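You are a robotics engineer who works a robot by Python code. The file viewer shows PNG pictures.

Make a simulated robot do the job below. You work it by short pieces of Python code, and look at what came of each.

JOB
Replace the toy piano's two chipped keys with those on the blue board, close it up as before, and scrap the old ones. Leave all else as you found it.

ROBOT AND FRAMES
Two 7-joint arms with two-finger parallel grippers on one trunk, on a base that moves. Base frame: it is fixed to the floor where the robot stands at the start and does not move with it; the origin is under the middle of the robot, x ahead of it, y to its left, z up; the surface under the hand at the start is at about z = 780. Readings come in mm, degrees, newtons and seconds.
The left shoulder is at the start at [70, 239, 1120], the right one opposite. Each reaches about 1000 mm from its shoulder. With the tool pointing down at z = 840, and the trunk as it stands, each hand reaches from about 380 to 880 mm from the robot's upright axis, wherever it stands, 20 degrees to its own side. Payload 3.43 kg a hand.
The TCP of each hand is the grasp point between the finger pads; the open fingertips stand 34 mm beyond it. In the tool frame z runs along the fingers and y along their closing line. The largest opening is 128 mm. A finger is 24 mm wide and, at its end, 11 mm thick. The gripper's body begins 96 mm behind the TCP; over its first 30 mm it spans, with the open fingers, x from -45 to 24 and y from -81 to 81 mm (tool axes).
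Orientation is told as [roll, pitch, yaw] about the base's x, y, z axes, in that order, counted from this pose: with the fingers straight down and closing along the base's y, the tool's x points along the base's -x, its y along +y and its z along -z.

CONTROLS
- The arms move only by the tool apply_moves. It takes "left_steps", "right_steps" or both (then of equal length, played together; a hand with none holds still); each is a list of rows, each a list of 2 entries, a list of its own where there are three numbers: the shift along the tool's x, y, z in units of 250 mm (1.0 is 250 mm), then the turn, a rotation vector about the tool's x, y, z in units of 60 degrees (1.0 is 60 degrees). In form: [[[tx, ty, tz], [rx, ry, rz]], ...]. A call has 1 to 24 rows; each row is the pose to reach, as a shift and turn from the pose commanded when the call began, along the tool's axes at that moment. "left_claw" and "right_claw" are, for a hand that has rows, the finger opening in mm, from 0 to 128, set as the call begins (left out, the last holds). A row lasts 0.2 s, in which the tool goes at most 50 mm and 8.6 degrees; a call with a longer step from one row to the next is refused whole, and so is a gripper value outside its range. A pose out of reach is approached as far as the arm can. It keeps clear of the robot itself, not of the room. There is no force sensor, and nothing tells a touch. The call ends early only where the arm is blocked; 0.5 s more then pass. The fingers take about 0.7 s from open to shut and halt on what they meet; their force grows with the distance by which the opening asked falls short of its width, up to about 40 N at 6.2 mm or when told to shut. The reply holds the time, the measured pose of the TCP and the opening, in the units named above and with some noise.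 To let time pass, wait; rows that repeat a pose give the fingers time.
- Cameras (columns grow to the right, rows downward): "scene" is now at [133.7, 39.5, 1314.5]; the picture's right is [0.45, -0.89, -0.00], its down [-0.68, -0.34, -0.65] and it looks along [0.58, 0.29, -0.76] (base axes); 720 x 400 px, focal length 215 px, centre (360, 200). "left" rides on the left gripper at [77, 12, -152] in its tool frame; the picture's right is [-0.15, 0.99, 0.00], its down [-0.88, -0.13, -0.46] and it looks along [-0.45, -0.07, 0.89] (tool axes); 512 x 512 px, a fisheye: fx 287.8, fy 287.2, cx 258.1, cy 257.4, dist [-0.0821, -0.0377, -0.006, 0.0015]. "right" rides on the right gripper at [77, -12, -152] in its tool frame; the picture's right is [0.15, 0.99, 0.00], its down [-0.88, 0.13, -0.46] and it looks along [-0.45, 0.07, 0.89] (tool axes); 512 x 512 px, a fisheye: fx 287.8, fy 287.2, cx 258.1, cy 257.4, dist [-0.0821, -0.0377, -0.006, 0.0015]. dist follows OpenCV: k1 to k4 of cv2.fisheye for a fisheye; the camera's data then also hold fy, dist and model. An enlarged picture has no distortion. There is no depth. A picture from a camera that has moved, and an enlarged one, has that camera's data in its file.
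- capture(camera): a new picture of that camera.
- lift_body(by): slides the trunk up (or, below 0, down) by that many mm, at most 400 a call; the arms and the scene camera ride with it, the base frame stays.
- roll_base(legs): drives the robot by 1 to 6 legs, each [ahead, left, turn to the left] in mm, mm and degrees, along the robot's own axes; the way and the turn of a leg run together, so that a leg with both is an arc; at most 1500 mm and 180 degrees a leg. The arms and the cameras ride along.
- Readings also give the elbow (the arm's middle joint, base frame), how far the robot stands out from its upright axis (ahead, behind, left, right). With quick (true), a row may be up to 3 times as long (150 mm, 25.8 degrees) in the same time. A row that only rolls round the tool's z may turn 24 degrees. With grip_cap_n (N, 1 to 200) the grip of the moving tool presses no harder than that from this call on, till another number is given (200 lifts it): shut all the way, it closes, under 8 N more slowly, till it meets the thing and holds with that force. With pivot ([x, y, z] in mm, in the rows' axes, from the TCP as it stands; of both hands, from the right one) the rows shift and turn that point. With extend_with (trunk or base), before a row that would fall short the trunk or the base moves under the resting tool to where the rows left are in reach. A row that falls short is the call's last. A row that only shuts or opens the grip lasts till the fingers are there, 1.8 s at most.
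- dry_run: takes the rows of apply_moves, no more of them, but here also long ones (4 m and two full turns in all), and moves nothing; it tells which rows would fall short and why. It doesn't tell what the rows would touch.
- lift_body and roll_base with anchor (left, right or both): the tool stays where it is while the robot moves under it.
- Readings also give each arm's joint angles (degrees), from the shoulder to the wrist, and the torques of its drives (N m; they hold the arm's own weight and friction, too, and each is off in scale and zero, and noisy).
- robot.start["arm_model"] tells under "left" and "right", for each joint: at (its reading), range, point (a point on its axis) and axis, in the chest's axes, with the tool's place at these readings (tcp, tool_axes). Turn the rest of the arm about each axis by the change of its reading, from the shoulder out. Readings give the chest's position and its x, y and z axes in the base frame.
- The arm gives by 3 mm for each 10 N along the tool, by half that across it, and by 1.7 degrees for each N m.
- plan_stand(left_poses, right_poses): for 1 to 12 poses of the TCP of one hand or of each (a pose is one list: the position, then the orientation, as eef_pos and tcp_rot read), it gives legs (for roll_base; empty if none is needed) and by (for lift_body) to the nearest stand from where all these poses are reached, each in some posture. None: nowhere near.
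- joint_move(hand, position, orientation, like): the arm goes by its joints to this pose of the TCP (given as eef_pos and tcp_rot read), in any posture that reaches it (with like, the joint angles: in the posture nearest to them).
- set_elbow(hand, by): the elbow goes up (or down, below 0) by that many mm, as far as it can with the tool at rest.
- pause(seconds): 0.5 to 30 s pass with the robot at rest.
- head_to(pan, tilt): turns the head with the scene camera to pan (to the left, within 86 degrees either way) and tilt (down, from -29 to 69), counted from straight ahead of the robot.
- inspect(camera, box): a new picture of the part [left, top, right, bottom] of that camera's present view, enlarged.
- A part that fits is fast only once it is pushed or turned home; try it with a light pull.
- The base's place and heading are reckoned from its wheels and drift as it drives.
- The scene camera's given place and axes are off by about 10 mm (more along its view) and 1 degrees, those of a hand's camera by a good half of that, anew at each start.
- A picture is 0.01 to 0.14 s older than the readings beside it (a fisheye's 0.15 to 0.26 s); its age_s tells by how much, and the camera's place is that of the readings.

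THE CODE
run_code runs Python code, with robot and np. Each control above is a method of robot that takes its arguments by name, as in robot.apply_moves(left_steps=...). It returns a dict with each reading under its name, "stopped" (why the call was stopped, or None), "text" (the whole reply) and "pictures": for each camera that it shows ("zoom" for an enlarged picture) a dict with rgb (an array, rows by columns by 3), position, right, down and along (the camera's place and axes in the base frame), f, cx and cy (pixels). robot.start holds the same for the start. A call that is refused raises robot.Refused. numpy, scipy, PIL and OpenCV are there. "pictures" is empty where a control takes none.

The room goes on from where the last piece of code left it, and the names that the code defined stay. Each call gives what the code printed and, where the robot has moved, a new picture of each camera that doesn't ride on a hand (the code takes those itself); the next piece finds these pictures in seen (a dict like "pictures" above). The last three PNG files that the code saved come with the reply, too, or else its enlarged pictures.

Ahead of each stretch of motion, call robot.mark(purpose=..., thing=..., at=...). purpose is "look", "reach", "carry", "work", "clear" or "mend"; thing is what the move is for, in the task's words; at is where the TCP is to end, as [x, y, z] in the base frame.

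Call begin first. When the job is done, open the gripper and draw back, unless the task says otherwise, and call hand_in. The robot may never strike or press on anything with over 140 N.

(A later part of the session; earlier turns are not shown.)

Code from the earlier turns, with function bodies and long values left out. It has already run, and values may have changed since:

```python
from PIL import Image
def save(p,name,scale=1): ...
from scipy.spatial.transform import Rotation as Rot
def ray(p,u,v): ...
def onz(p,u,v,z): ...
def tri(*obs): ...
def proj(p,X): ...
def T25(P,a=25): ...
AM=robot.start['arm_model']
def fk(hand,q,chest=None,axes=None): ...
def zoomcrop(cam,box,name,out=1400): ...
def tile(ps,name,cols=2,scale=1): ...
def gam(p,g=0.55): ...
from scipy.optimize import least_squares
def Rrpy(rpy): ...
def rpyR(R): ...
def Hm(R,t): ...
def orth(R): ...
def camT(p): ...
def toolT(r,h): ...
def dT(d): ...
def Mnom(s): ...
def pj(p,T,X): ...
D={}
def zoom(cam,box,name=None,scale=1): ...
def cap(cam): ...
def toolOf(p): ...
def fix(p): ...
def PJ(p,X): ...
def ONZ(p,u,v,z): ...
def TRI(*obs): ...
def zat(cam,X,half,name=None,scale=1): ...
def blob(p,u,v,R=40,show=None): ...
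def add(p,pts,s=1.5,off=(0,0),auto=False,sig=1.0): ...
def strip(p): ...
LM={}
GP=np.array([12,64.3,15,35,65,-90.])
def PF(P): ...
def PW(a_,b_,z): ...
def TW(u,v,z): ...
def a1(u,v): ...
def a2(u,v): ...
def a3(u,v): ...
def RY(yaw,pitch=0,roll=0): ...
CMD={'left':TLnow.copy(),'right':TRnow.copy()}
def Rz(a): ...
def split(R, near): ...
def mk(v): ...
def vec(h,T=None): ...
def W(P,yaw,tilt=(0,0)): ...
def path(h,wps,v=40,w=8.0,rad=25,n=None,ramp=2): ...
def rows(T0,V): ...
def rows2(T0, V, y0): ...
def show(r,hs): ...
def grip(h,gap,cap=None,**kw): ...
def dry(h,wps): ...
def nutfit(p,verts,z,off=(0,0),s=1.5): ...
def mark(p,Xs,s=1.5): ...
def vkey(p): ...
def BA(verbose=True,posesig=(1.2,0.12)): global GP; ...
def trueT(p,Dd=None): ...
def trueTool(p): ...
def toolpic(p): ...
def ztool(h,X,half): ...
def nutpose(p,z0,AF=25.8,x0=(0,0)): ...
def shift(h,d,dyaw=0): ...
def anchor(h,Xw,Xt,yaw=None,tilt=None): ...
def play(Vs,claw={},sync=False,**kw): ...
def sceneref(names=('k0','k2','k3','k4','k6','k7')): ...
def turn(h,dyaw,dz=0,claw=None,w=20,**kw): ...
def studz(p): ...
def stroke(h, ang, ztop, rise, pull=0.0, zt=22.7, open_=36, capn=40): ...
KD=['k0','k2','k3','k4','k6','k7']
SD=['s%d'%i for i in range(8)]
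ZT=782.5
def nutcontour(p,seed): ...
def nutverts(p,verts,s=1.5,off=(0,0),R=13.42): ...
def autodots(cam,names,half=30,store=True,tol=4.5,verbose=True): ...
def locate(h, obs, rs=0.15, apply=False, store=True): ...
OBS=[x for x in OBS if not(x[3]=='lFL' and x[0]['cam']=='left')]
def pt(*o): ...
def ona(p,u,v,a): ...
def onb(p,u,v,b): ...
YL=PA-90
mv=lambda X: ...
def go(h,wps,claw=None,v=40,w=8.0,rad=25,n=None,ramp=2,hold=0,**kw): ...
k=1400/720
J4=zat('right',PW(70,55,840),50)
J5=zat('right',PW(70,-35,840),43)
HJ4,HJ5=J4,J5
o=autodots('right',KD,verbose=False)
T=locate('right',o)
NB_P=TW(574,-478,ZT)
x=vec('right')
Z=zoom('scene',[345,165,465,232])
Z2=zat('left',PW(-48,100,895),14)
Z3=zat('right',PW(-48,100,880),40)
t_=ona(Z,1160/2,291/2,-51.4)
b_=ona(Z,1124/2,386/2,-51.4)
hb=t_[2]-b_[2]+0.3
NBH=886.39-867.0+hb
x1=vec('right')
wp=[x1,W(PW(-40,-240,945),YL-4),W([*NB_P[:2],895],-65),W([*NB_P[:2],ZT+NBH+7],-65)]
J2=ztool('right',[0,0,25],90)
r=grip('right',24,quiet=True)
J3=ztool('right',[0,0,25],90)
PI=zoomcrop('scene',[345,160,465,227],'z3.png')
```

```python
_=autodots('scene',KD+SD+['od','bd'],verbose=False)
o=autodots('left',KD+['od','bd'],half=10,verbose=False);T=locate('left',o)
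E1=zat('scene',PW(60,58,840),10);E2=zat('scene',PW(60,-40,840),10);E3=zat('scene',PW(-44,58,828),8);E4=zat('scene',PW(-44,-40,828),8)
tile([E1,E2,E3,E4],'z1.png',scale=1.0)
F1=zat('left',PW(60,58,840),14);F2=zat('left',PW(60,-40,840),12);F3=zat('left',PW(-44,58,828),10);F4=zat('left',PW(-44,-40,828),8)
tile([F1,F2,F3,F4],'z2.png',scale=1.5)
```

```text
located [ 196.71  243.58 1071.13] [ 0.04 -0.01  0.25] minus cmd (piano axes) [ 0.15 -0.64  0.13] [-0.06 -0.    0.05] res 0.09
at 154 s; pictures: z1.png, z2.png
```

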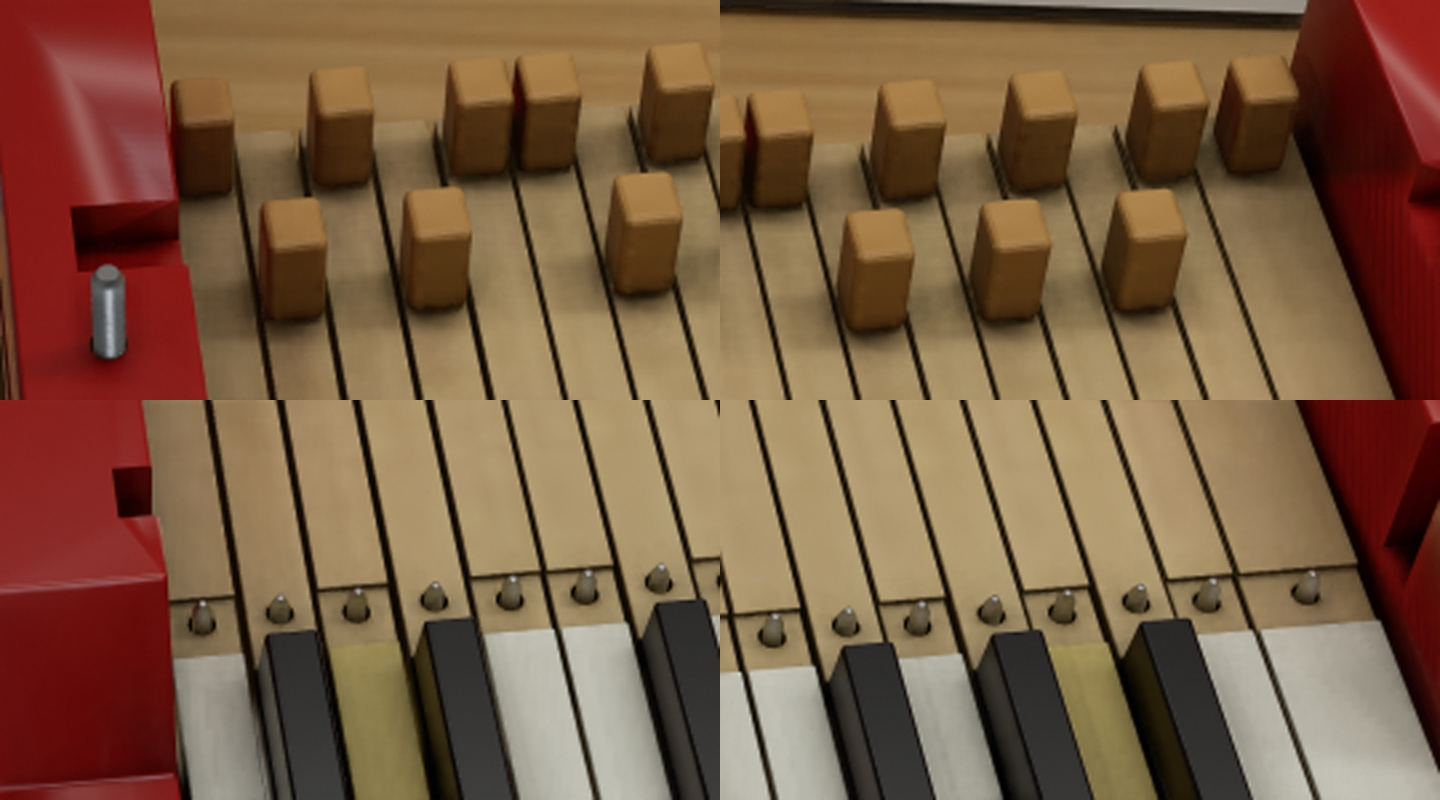

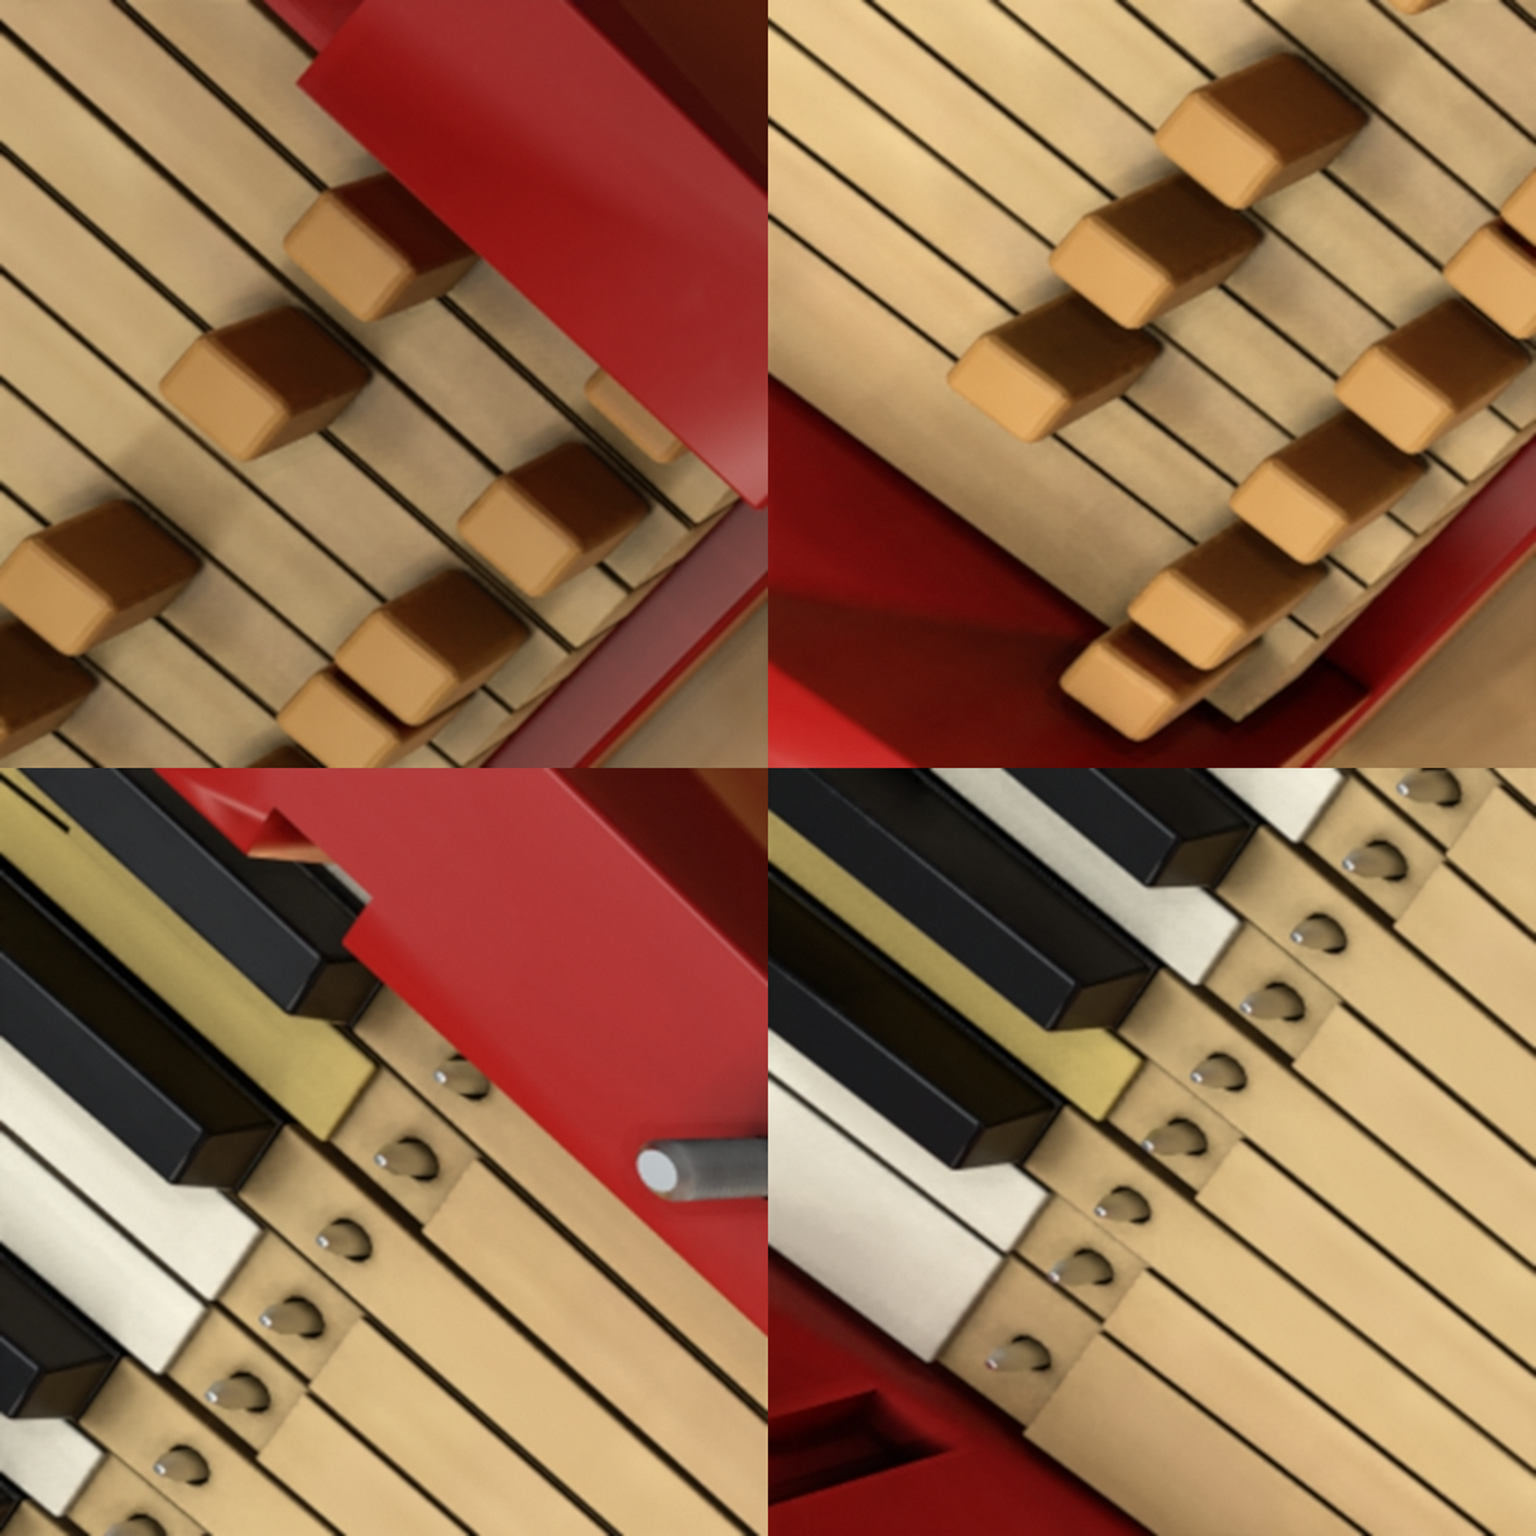

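```python
add(E3,dict(p0=(202,602),p1=(280,597),p2=(357,591),p3=(435,584),p4=(512,578),p5=(587,572),p6=(660,566)),1,(0,400))
add(E4,dict(p5=(775,616),p6=(849,609),p7=(921,603),p8=(995,597),p9=(1068,592),p10=(1140,586),p11=(1212,580),p12=(1313,572)),1,(720,400))
add(F3,dict(p1=(440,1076),p2=(380,1159),p3=(322,1241),p4=(265,1319),p5=(210,1394),p6=(159,1467),stL=(656,1170)),1.5,(0,768))
add(F4,dict(p4=(1402,787),p5=(1348,862),p6=(1297,937),p7=(1246,1006),p8=(1196,1076),p9=(1147,1143),p10=(1101,1209),p11=(1054,1275),p12=(991,1362)),1.5,(768,768))
add(E1,dict(stL=(107,274)),1)
add(E1,dict(hCs=(292,222),hD=(340,90),hDs=(436,210),hE=(478,80)),1,sig=3);add(E2,dict(hG=(910,102),hA=(1041,93),hB=(1172,83),hFs=(877,232),hGs=(1015,222),hAs=(1151,212)),1,(720,0),sig=3)
add(F1,dict(hCs=(348,256),hDs=(222,397),hD=(517,536),hE=(392,663)),sig=3);add(F2,dict(hFs=(1216,147),hGs=(1110,268),hAs=(1006,386),hG=(1394,397),hA=(1286,511),hB=(1185,620)),1.5,(768,0),sig=3)
add(HJ4,dict(hCs=(210,1118),hD=(368,1232),hDs=(145,1283),hE=(290,1378)),1.5,(0,768),sig=3);add(HJ5,dict(hFs=(1056,858),hGs=(974,1058),hAs=(902,1237),hG=(1305,1000),hA=(1215,1185),hB=(1132,1352)),1.5,(768,768),sig=3)
# drop views taken while the arm was still moving
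OBS=[x for x in OBS if not(x[0]['cam']=='right' and abs(x[0]['position'][2]-1069.4)<0.2)]
BA(verbose=False);print(D,GP)
PO=(LM['stL']+LM['stR'])/2;d_=LM['k0']-LM['k7'];PA=np.degrees(np.arctan2(d_[1],d_[0]))-90;YL=PA-90;print(PO,PA)
for n in sorted(LM):
    if n[0] in 'ph' and n!='hold' or n in('k0','k7','stL','stR','cLb','cRb'): print(n,PF(LM[n]))
print('tail top',pt((E1,298,130),(F1,630/1.5,590/1.5)))
G1_=zat('left',LM['bh'],9);G2_=zat('left',TW(500,335,820),6);G3_=zat('left',LM['oh'],10);G4_=zat('left',TW(891,97,820),12)
tile([G1_,G2_,G3_,G4_],'z1.png',scale=1.5)
Tr=zoomcrop('scene',[460,130,580,197],'z2.png');Tr2=zat('right',TW(800,-560,800),60);save(Tr2,'z3.png',2)
```

```text
{'left': array([-3.53,  6.31, -3.  , -0.95,  0.5 , -0.24]), 'right': array([ 1.18,  1.51,  8.19, -0.02, -0.22, -0.02]), 'scene': array([ -2.08,  -2.17, -11.55,  -0.03,  -0.57,   0.46])} [  11.75   65.31   23.65   29.33   53.44 -106.2 ]
[554.82 140.08 887.41] 32.099685070487794
cLb [ 35.45 116.27 868.2 ]
cRb [  35.42 -116.76  867.51]
hA [ 82.71 -36.41 848.41]
hAs [ 46.71 -49.93 848.34]
hB [ 82.8  -63.38 848.28]
hCs [ 47.02  72.94 848.44]
hD [ 82.79  59.   848.64]
hDs [ 46.92  44.87 848.75]
hE [ 82.28  31.08 848.62]
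hFs [ 46.81   3.89 848.55]
hG [ 82.8   -9.65 848.23]
hGs [ 46.78 -23.07 848.29]
k0 [-126.99   82.18  827.68]
k7 [-126.99  -82.31  827.46]
p1 [-44.98  72.83 832.22]
p10 [-45.08 -50.06 832.03]
p11 [-45.05 -63.42 832.11]
p12 [-45.12 -82.04 832.05]
p2 [-45.03  58.83 832.24]
p3 [-44.94  44.69 832.28]
p4 [-45.05  30.73 832.29]
p5 [-45.14  17.   832.23]
p6 [-44.99   3.51 832.21]
p7 [-45.02  -9.8  832.25]
p8 [-45.02 -23.37 832.22]
p9 [-45.16 -36.78 832.12]
stL [  0.04 112.26 887.51]
stR [  -0.04 -112.26  887.31]
tail top (array([ 93.61,  61.  , 832.04]), [5.9, 5.9])
at 154 s; pictures: z1.png, z2.png, z3.png
```

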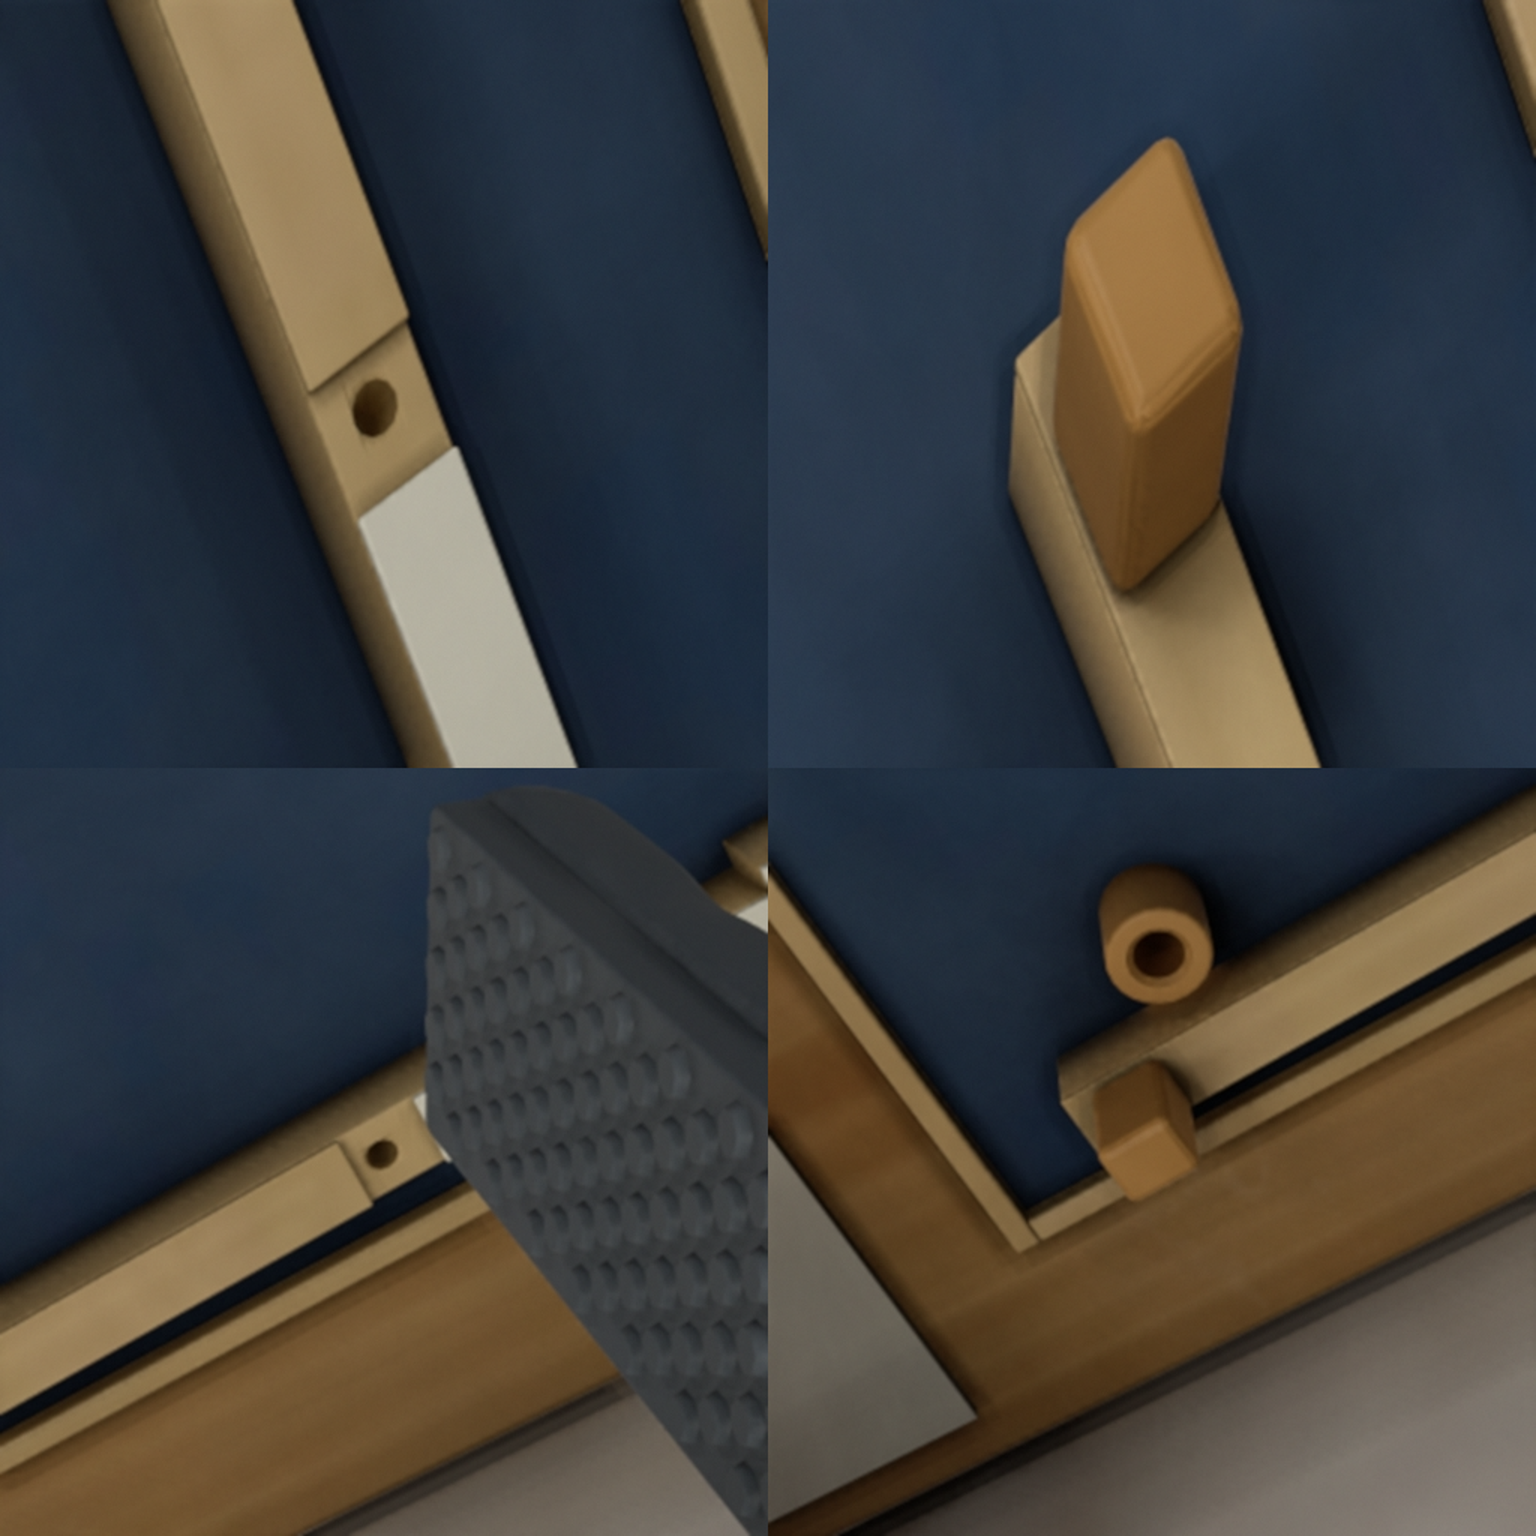

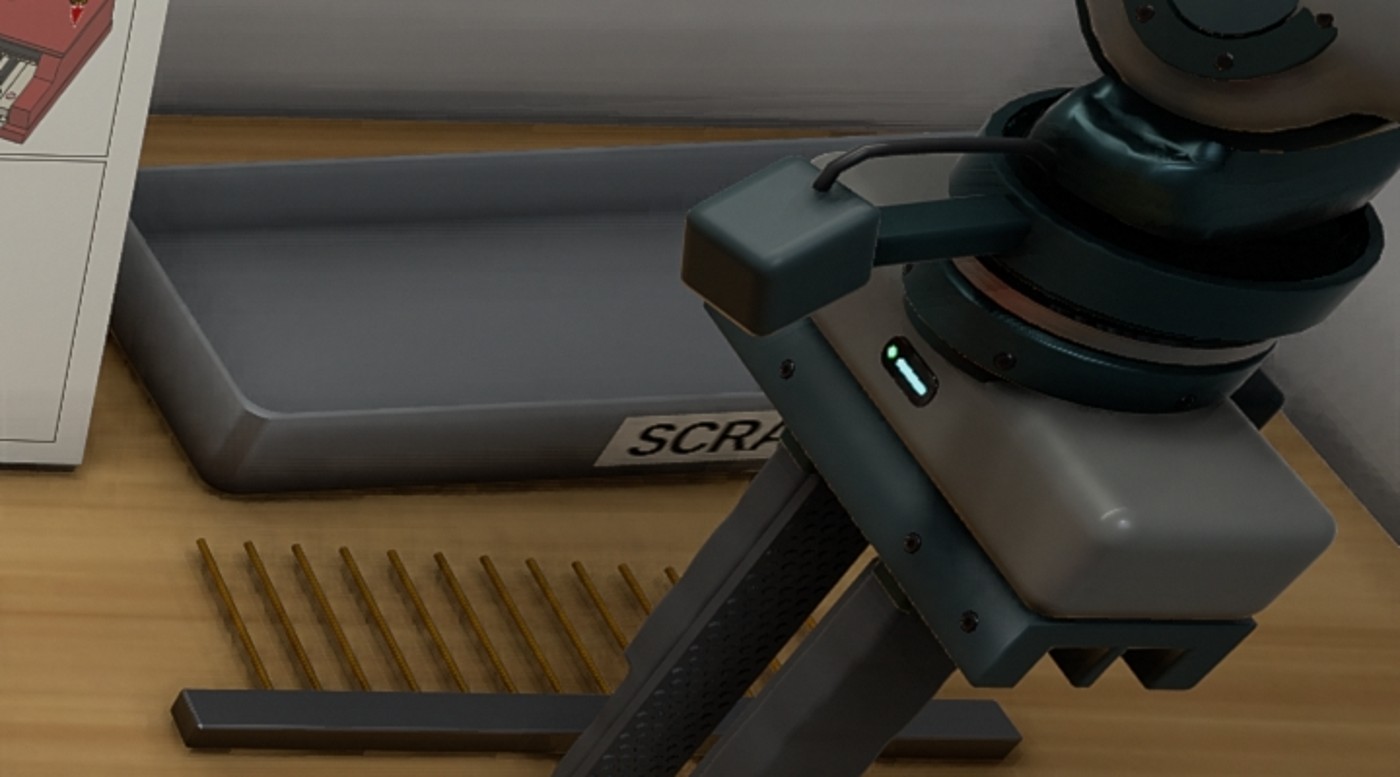

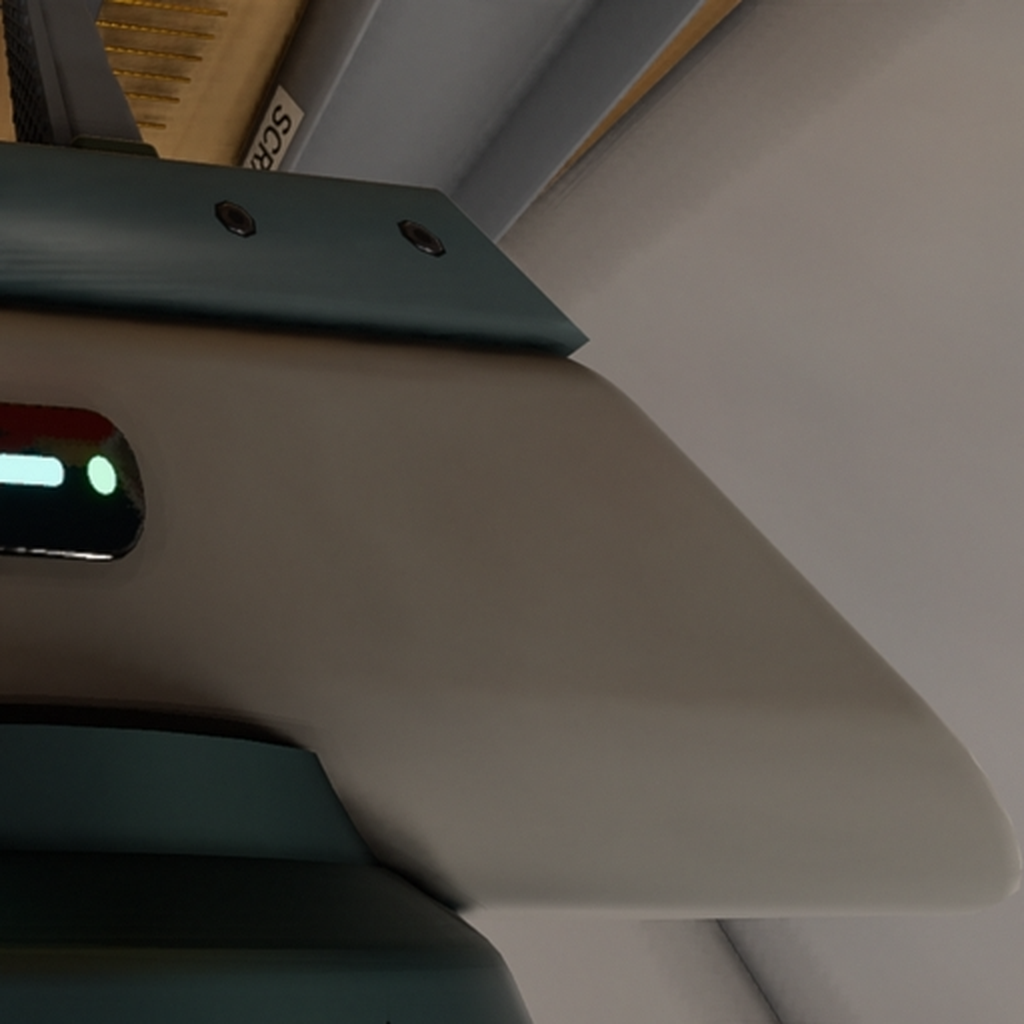

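```python
CH=[5.3,0.8,1119.0]
def ik(h,x,q0,fixj=None,chest=None):
    T=mk(x)
    def res(q):
        p,R,_=fk(h,q,chest or CH);o=np.r_[(p+[5,0,-2.5]-T[:3,3]),Rot.from_matrix(R.T@T[:3,:3]).as_rotvec()*300]
        return np.r_[o,(q[fixj[0]]-fixj[1])*5] if fixj else np.r_[o,(q-q0)*1e-3]
    s_=least_squares(res,np.array(q0,float));return s_.x,np.linalg.norm(s_.fun[:6])
def wrap(q): return (np.array(q)+180)%360-180
RG=np.array(AM['left']['range'])
poses=dict(blue=W(TW(497,335,840),115),pA=W(PW(82.8,-36.6,865),-58),orange=W(TW(891,108,840),25),pD=W(PW(82.8,59,865),122))
for n,x in poses.items():
    print(n,x[:4])
    for j3 in (60,80,100,120,140,-140,-120,-100):
        best=None
        for q0 in ([100,10,j3,80,80,80,0],[130,-10,j3,90,40,70,100],[100,40,j3,110,90,80,-90],[60,60,j3,110,-90,80,-90]):
            q,e=ik('left',x,q0,(2,j3));q=wrap(q)
            if q[5]<0: q=wrap(q+[0,0,0,0,180,0,180]);q[5]*=-1
            if e<1 and np.all(q[:4]>RG[:4,0]) and np.all(q[:4]<RG[:4,1]) and q[5]<115: best=q;break
        if best is not None:
            el=fk('left',best,CH)[2][3];print('  ',np.round(best),'flip j5,j7',wrap([best[4]+180,best[6]+180]).round(),'elbow',el.round(),'v',T25(el)[1].round())
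```

```text
blue [308.86 513.65 840.   115.  ]
   [ 68.  -4.  80. 135. 101. 111. 168.] flip j5,j7 [-79. -12.] elbow [470. 243. 961.] v 22.0
   [ 92.  -4. 100. 135.  95.  81. 164.] flip j5,j7 [-85. -16.] elbow [ 500.  243. 1132.] v 9.0
   [118.   6. 120. 135.  91.  48. 162.] flip j5,j7 [-89. -18.] elbow [ 451.  311. 1305.] v 91.0
   [151.  33. 140. 135. -54.   4. -61.] flip j5,j7 [126. 119.] elbow [ 260.  490. 1413.] v 334.0
   [ 151.  116. -140.  135. -101.  112.  -37.] flip j5,j7 [ 79. 143.] elbow [ 11. 634. 959.] v 570.0
   [ 118.  106. -120.  135.  -97.   93.  -34.] flip j5,j7 [ 83. 146.] elbow [  -1.  660. 1063.] v 598.0
   [  92.  103. -100.  135.  -96.   85.  -33.] flip j5,j7 [ 84. 147.] elbow [   3.  664. 1111.] v 601.0
pA [644.41 153.07 865.   -58.  ]
   [ 118.   18. -140.   93.  -59.   53.  174.] flip j5,j7 [121.  -6.] elbow [ 446.  355. 1293.] v 133.0
   [ 107.   27. -120.   93.  -75.   68. -179.] flip j5,j7 [105.   1.] elbow [ 452.  408. 1222.] v 179.0
   [  95.   31. -100.   93.  -86.   82. -176.] flip j5,j7 [94.  4.] elbow [ 454.  432. 1147.] v 200.0
orange [761.88 474.43 840.    25.  ]
   [ 76.   1.  60.  48. 121. 101. 163.] flip j5,j7 [-59. -17.] elbow [ 489.  274. 1029.] v 42.0
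   [ 83.  -2.  80.  48. 102.  92. 160.] flip j5,j7 [-78. -20.] elbow [ 497.  258. 1071.] v 24.0
   [ 90.  -2. 100.  48.  83.  83. 159.] flip j5,j7 [-97. -21.] elbow [ 499.  258. 1116.] v 23.0
   [ 98.   1. 120.  48.  63.  74. 162.] flip j5,j7 [-117.  -18.] elbow [ 497.  274. 1159.] v 38.0
   [103.   6. 140.  48.  42.  66. 169.] flip j5,j7 [-138.  -11.] elbow [ 489.  304. 1194.] v 69.0
   [ 103.   33. -140.   48.  -51.   69. -153.] flip j5,j7 [129.  27.] elbow [ 435.  459. 1181.] v 232.0
   [  98.   38. -120.   48.  -68.   76. -149.] flip j5,j7 [112.  31.] elbow [ 426.  479. 1150.] v 254.0
   [  90.   40. -100.   48.  -83.   83. -147.] flip j5,j7 [97. 33.] elbow [ 421.  488. 1116.] v 264.0
pD [593.61 234.06 865.   122.  ]
   [ 121.   32. -140.  106.  -69.   54.   -2.] flip j5,j7 [111. 178.] elbow [ 405.  448. 1291.] v 235.0
   [ 109.   40. -120.  106.  -80.   70.    2.] flip j5,j7 [ 100. -178.] elbow [ 403.  494. 1216.] v 277.0
   [  95.   44. -100.  106.  -88.   83.    4.] flip j5,j7 [  92. -176.] elbow [ 401.  513. 1144.] v 295.0
at 154 s; pictures: none, as the robot has not moved
```

```python
robot.mark(purpose='reach',thing="chipped blue-dot key, by its hammer",at=[*map(float,PW(82.8,-36.6,0)[:2]),863])
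x1=vec('right');x1[2]=885
wp=[x1,W(PW(40,-220,948),YL-3),W(PW(82.8,-60,945),YL),W(PW(82.8,-36.6,915),YL),W(PW(82.8,-36.6,890),YL)]
r=go('right',wp,v=42,rad=22,ramp=3,hold=2)
o=autodots('right',KD,verbose=False);T=locate('right',o)
PN=['p%d'%i for i in range(1,13)];HN=['hD','hE','hG','hA','hB','hCs','hDs','hFs','hGs','hAs']
J3=ztool('right',[0,0,42],43);J2=zat('right',LM['p9'],30);J4=zat('right',LM['p2'],30);J5=zat('right',PW(60,55,845),43)
tile([mark(p_,[LM[n] for n in PN+HN]) for p_ in (J3,J2,J4,J5)],'z1.png')
Tr=zoomcrop('scene',[460,130,580,197],'z2.png')
```

```text
right rows 16 err [-1.01  0.73  0.5   0.   -0.01 -0.36]
right pos [643.4 153.8 890.5] PF [ 82.33 -35.45] yaw -57.9 tilt [-0.01 -0.36] gap 23.9 
   j [96.3, -7.7, -99.6, 62.5, -80.2, 83.4, -53.1] elb [487.8, -147.9, 1159.4] 
   tq [28.97, 0.78, 9.78, -3.16, 0.03, -0.43, -0.35]
t 158.6 chest [4.7, 0.6, 1120.7] stopped None
located [ 82.05 -36.34 889.99] [-57.77   0.04  -0.41] minus cmd (piano axes) [-0.75  0.26 -0.01] [ 0.13  0.04 -0.41] res 0.13
at 159 s; pictures: scene, z1.png, z2.png
```

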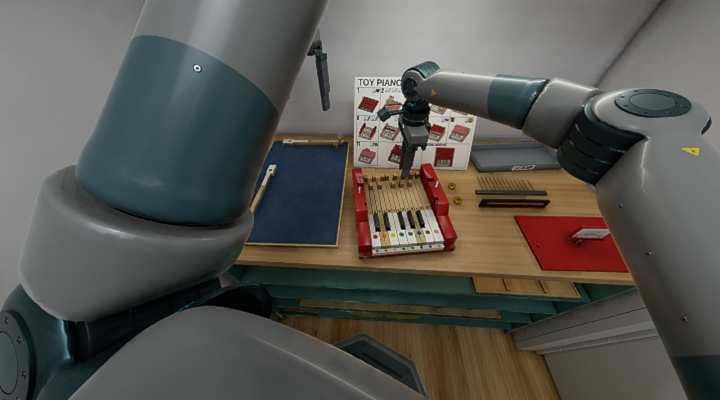

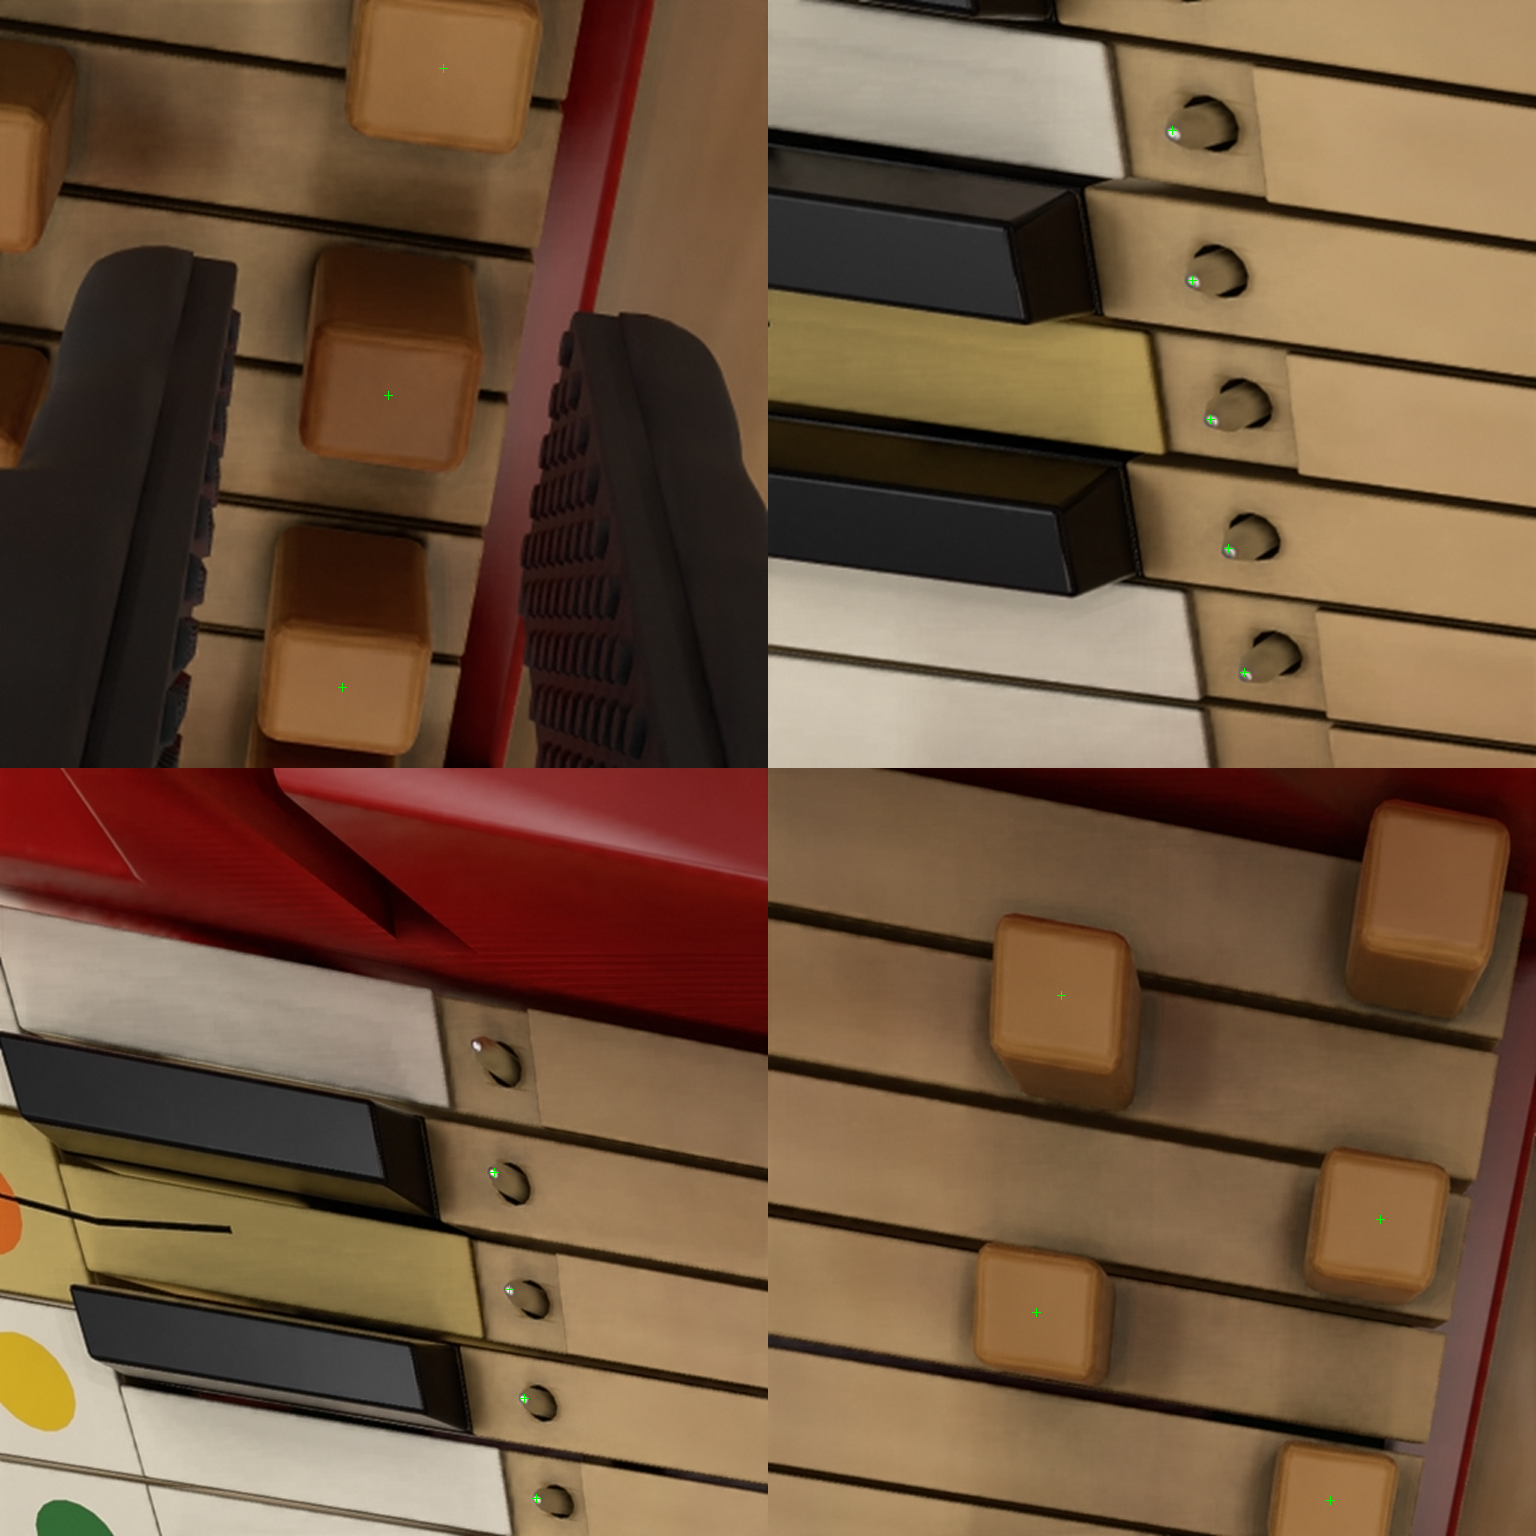

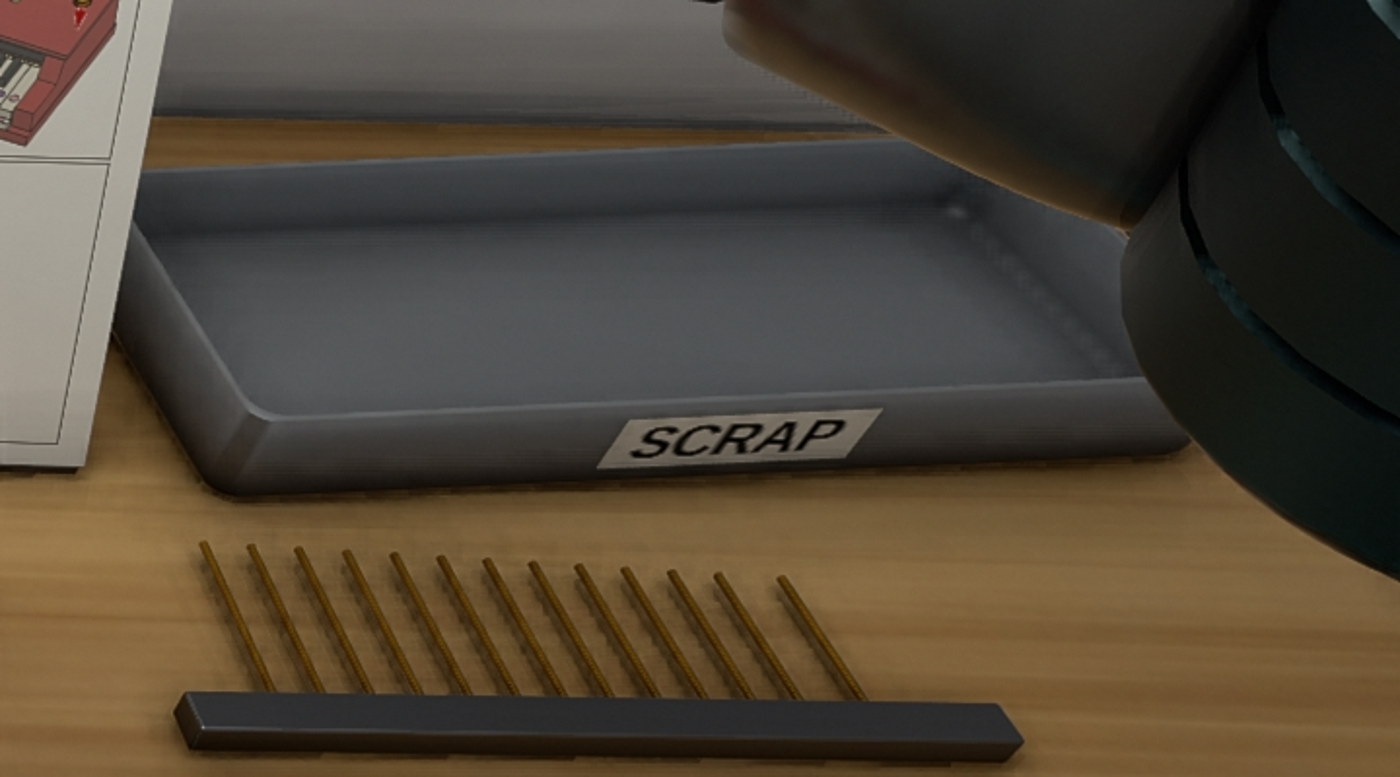

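```python
add(J2,dict(p7=(1174,133),p8=(1193,282),p9=(1212,421),p10=(1230,551),p11=(1246,675)),1.5,(768,0));add(J4,dict(p0=(477,1045),p1=(493,1173),p2=(509,1290),p3=(524,1399),p4=(537,1499)),1.5,(0,768))
x=vec('right',T);x[4:]=[0.07,-0.3];x[3]=YL+0.1;CMD['right']=mk(x)
r=go('right',[W(PW(82.8,-36.6,863.5),YL)],v=10,hold=2,quiet=True)
o=autodots('right',KD,verbose=False);T=locate('right',o)
J3=ztool('right',[0,0,18],43);Image.fromarray(mark(J3,[LM[n] for n in HN])).save('z1.png')
k=1400/720
for n,(u,v,z) in dict(FLbot=(225,494,782),FRbot=(1180,455,782),floorBR=(955,212,785),floorBL=(150,235,785)).items(): print(n,T25(ONZ(Tr,u/k,v/k,z)))
for z in (810,815,820): print(z,T25(ONZ(Tr,262/k,416/k,z)),T25(ONZ(Tr,1140/k,378/k,z)),T25(ONZ(Tr,140/k,170/k,z)),T25(ONZ(Tr,905/k,140/k,z)))
```

```text
located [ 83.07 -36.98 863.09] [-57.83  -0.22   0.13] minus cmd (piano axes) [ 0.27 -0.38 -0.41] [ 0.07 -0.22  0.13] res 0.21
FLbot [ 732.02 -426.73  782.  ]
FRbot [ 755.98 -732.99  782.  ]
floorBR [ 878.71 -722.62  785.  ]
floorBL [ 861.32 -440.94  785.  ]
810 [ 736.86 -428.21  810.  ] [ 759.63 -703.83  810.  ] [ 863.8  -428.81  810.  ] [ 884.83 -693.53  810.  ]
815 [ 730.99 -424.22  815.  ] [ 753.54 -697.17  815.  ] [ 856.71 -424.82  815.  ] [ 877.53 -686.97  815.  ]
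820 [ 725.13 -420.23  820.  ] [ 747.46 -690.51  820.  ] [ 849.61 -420.82  820.  ] [ 870.23 -680.4   820.  ]
at 160 s; pictures: scene, z1.png
```

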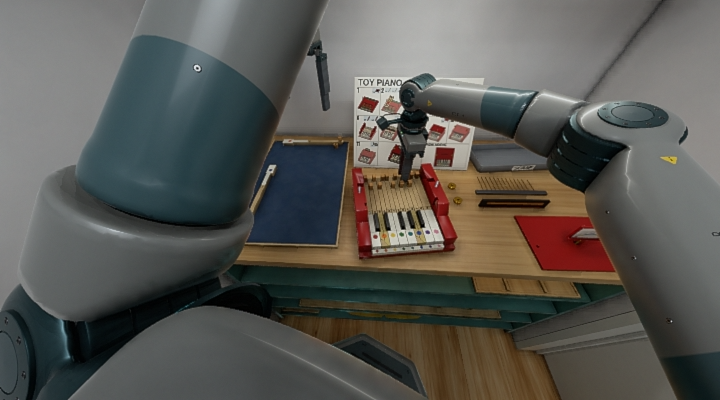

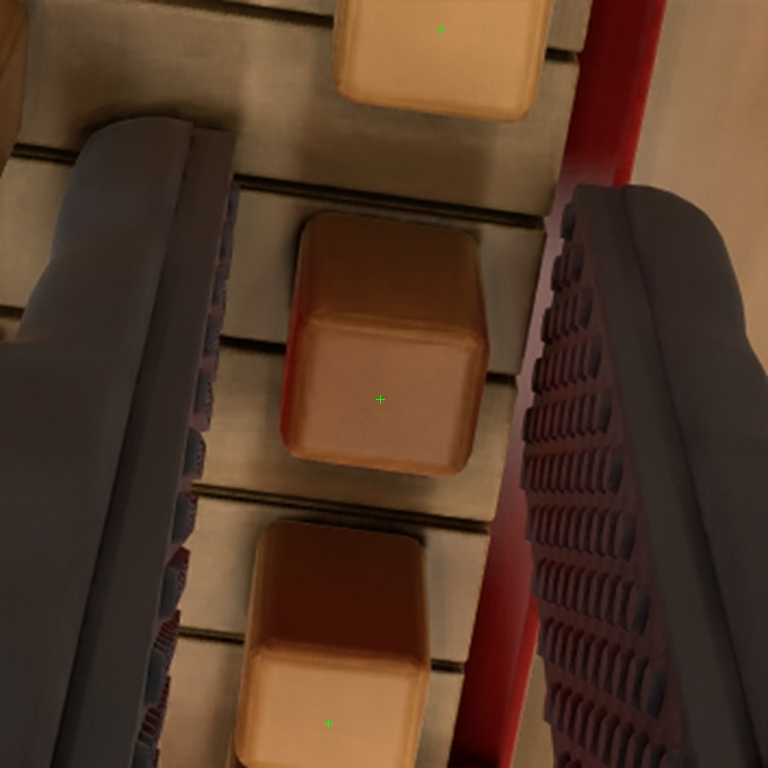

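```python
r=grip('right',0,30,quiet=True);print(r['right_finger_gap'])
KEYA=T.copy()
robot.mark(purpose='carry',thing="chipped blue-dot key to the scrap tray",at=[*map(float,TW(790,-470,835))])
x=vec('right');x[2]+=13
r=go('right',[x],v=4,hold=1)
Z=zoom('scene',[345,160,465,260]);save(Z,'z1.png',2);save(cap('right'),'z2.png',2)
```

```text
12.8
right rows 7 err [ 1.89  2.73  0.2   0.1  -0.38  0.23]
right pos [646.3 155.8 876.7] PF [ 85.85 -35.29] yaw -57.8 tilt [-0.38  0.23] gap 12.8 
   j [95.1, -8.4, -100.0, 61.2, -80.6, 83.2, -53.6] elb [489.2, -145.4, 1154.1] 
   tq [29.8, -0.49, 9.81, -3.43, 0.15, -0.2, -0.35]
t 162.7 chest [4.7, 0.7, 1120.7] stopped None
at 163 s; pictures: scene, z1.png, z2.png
```

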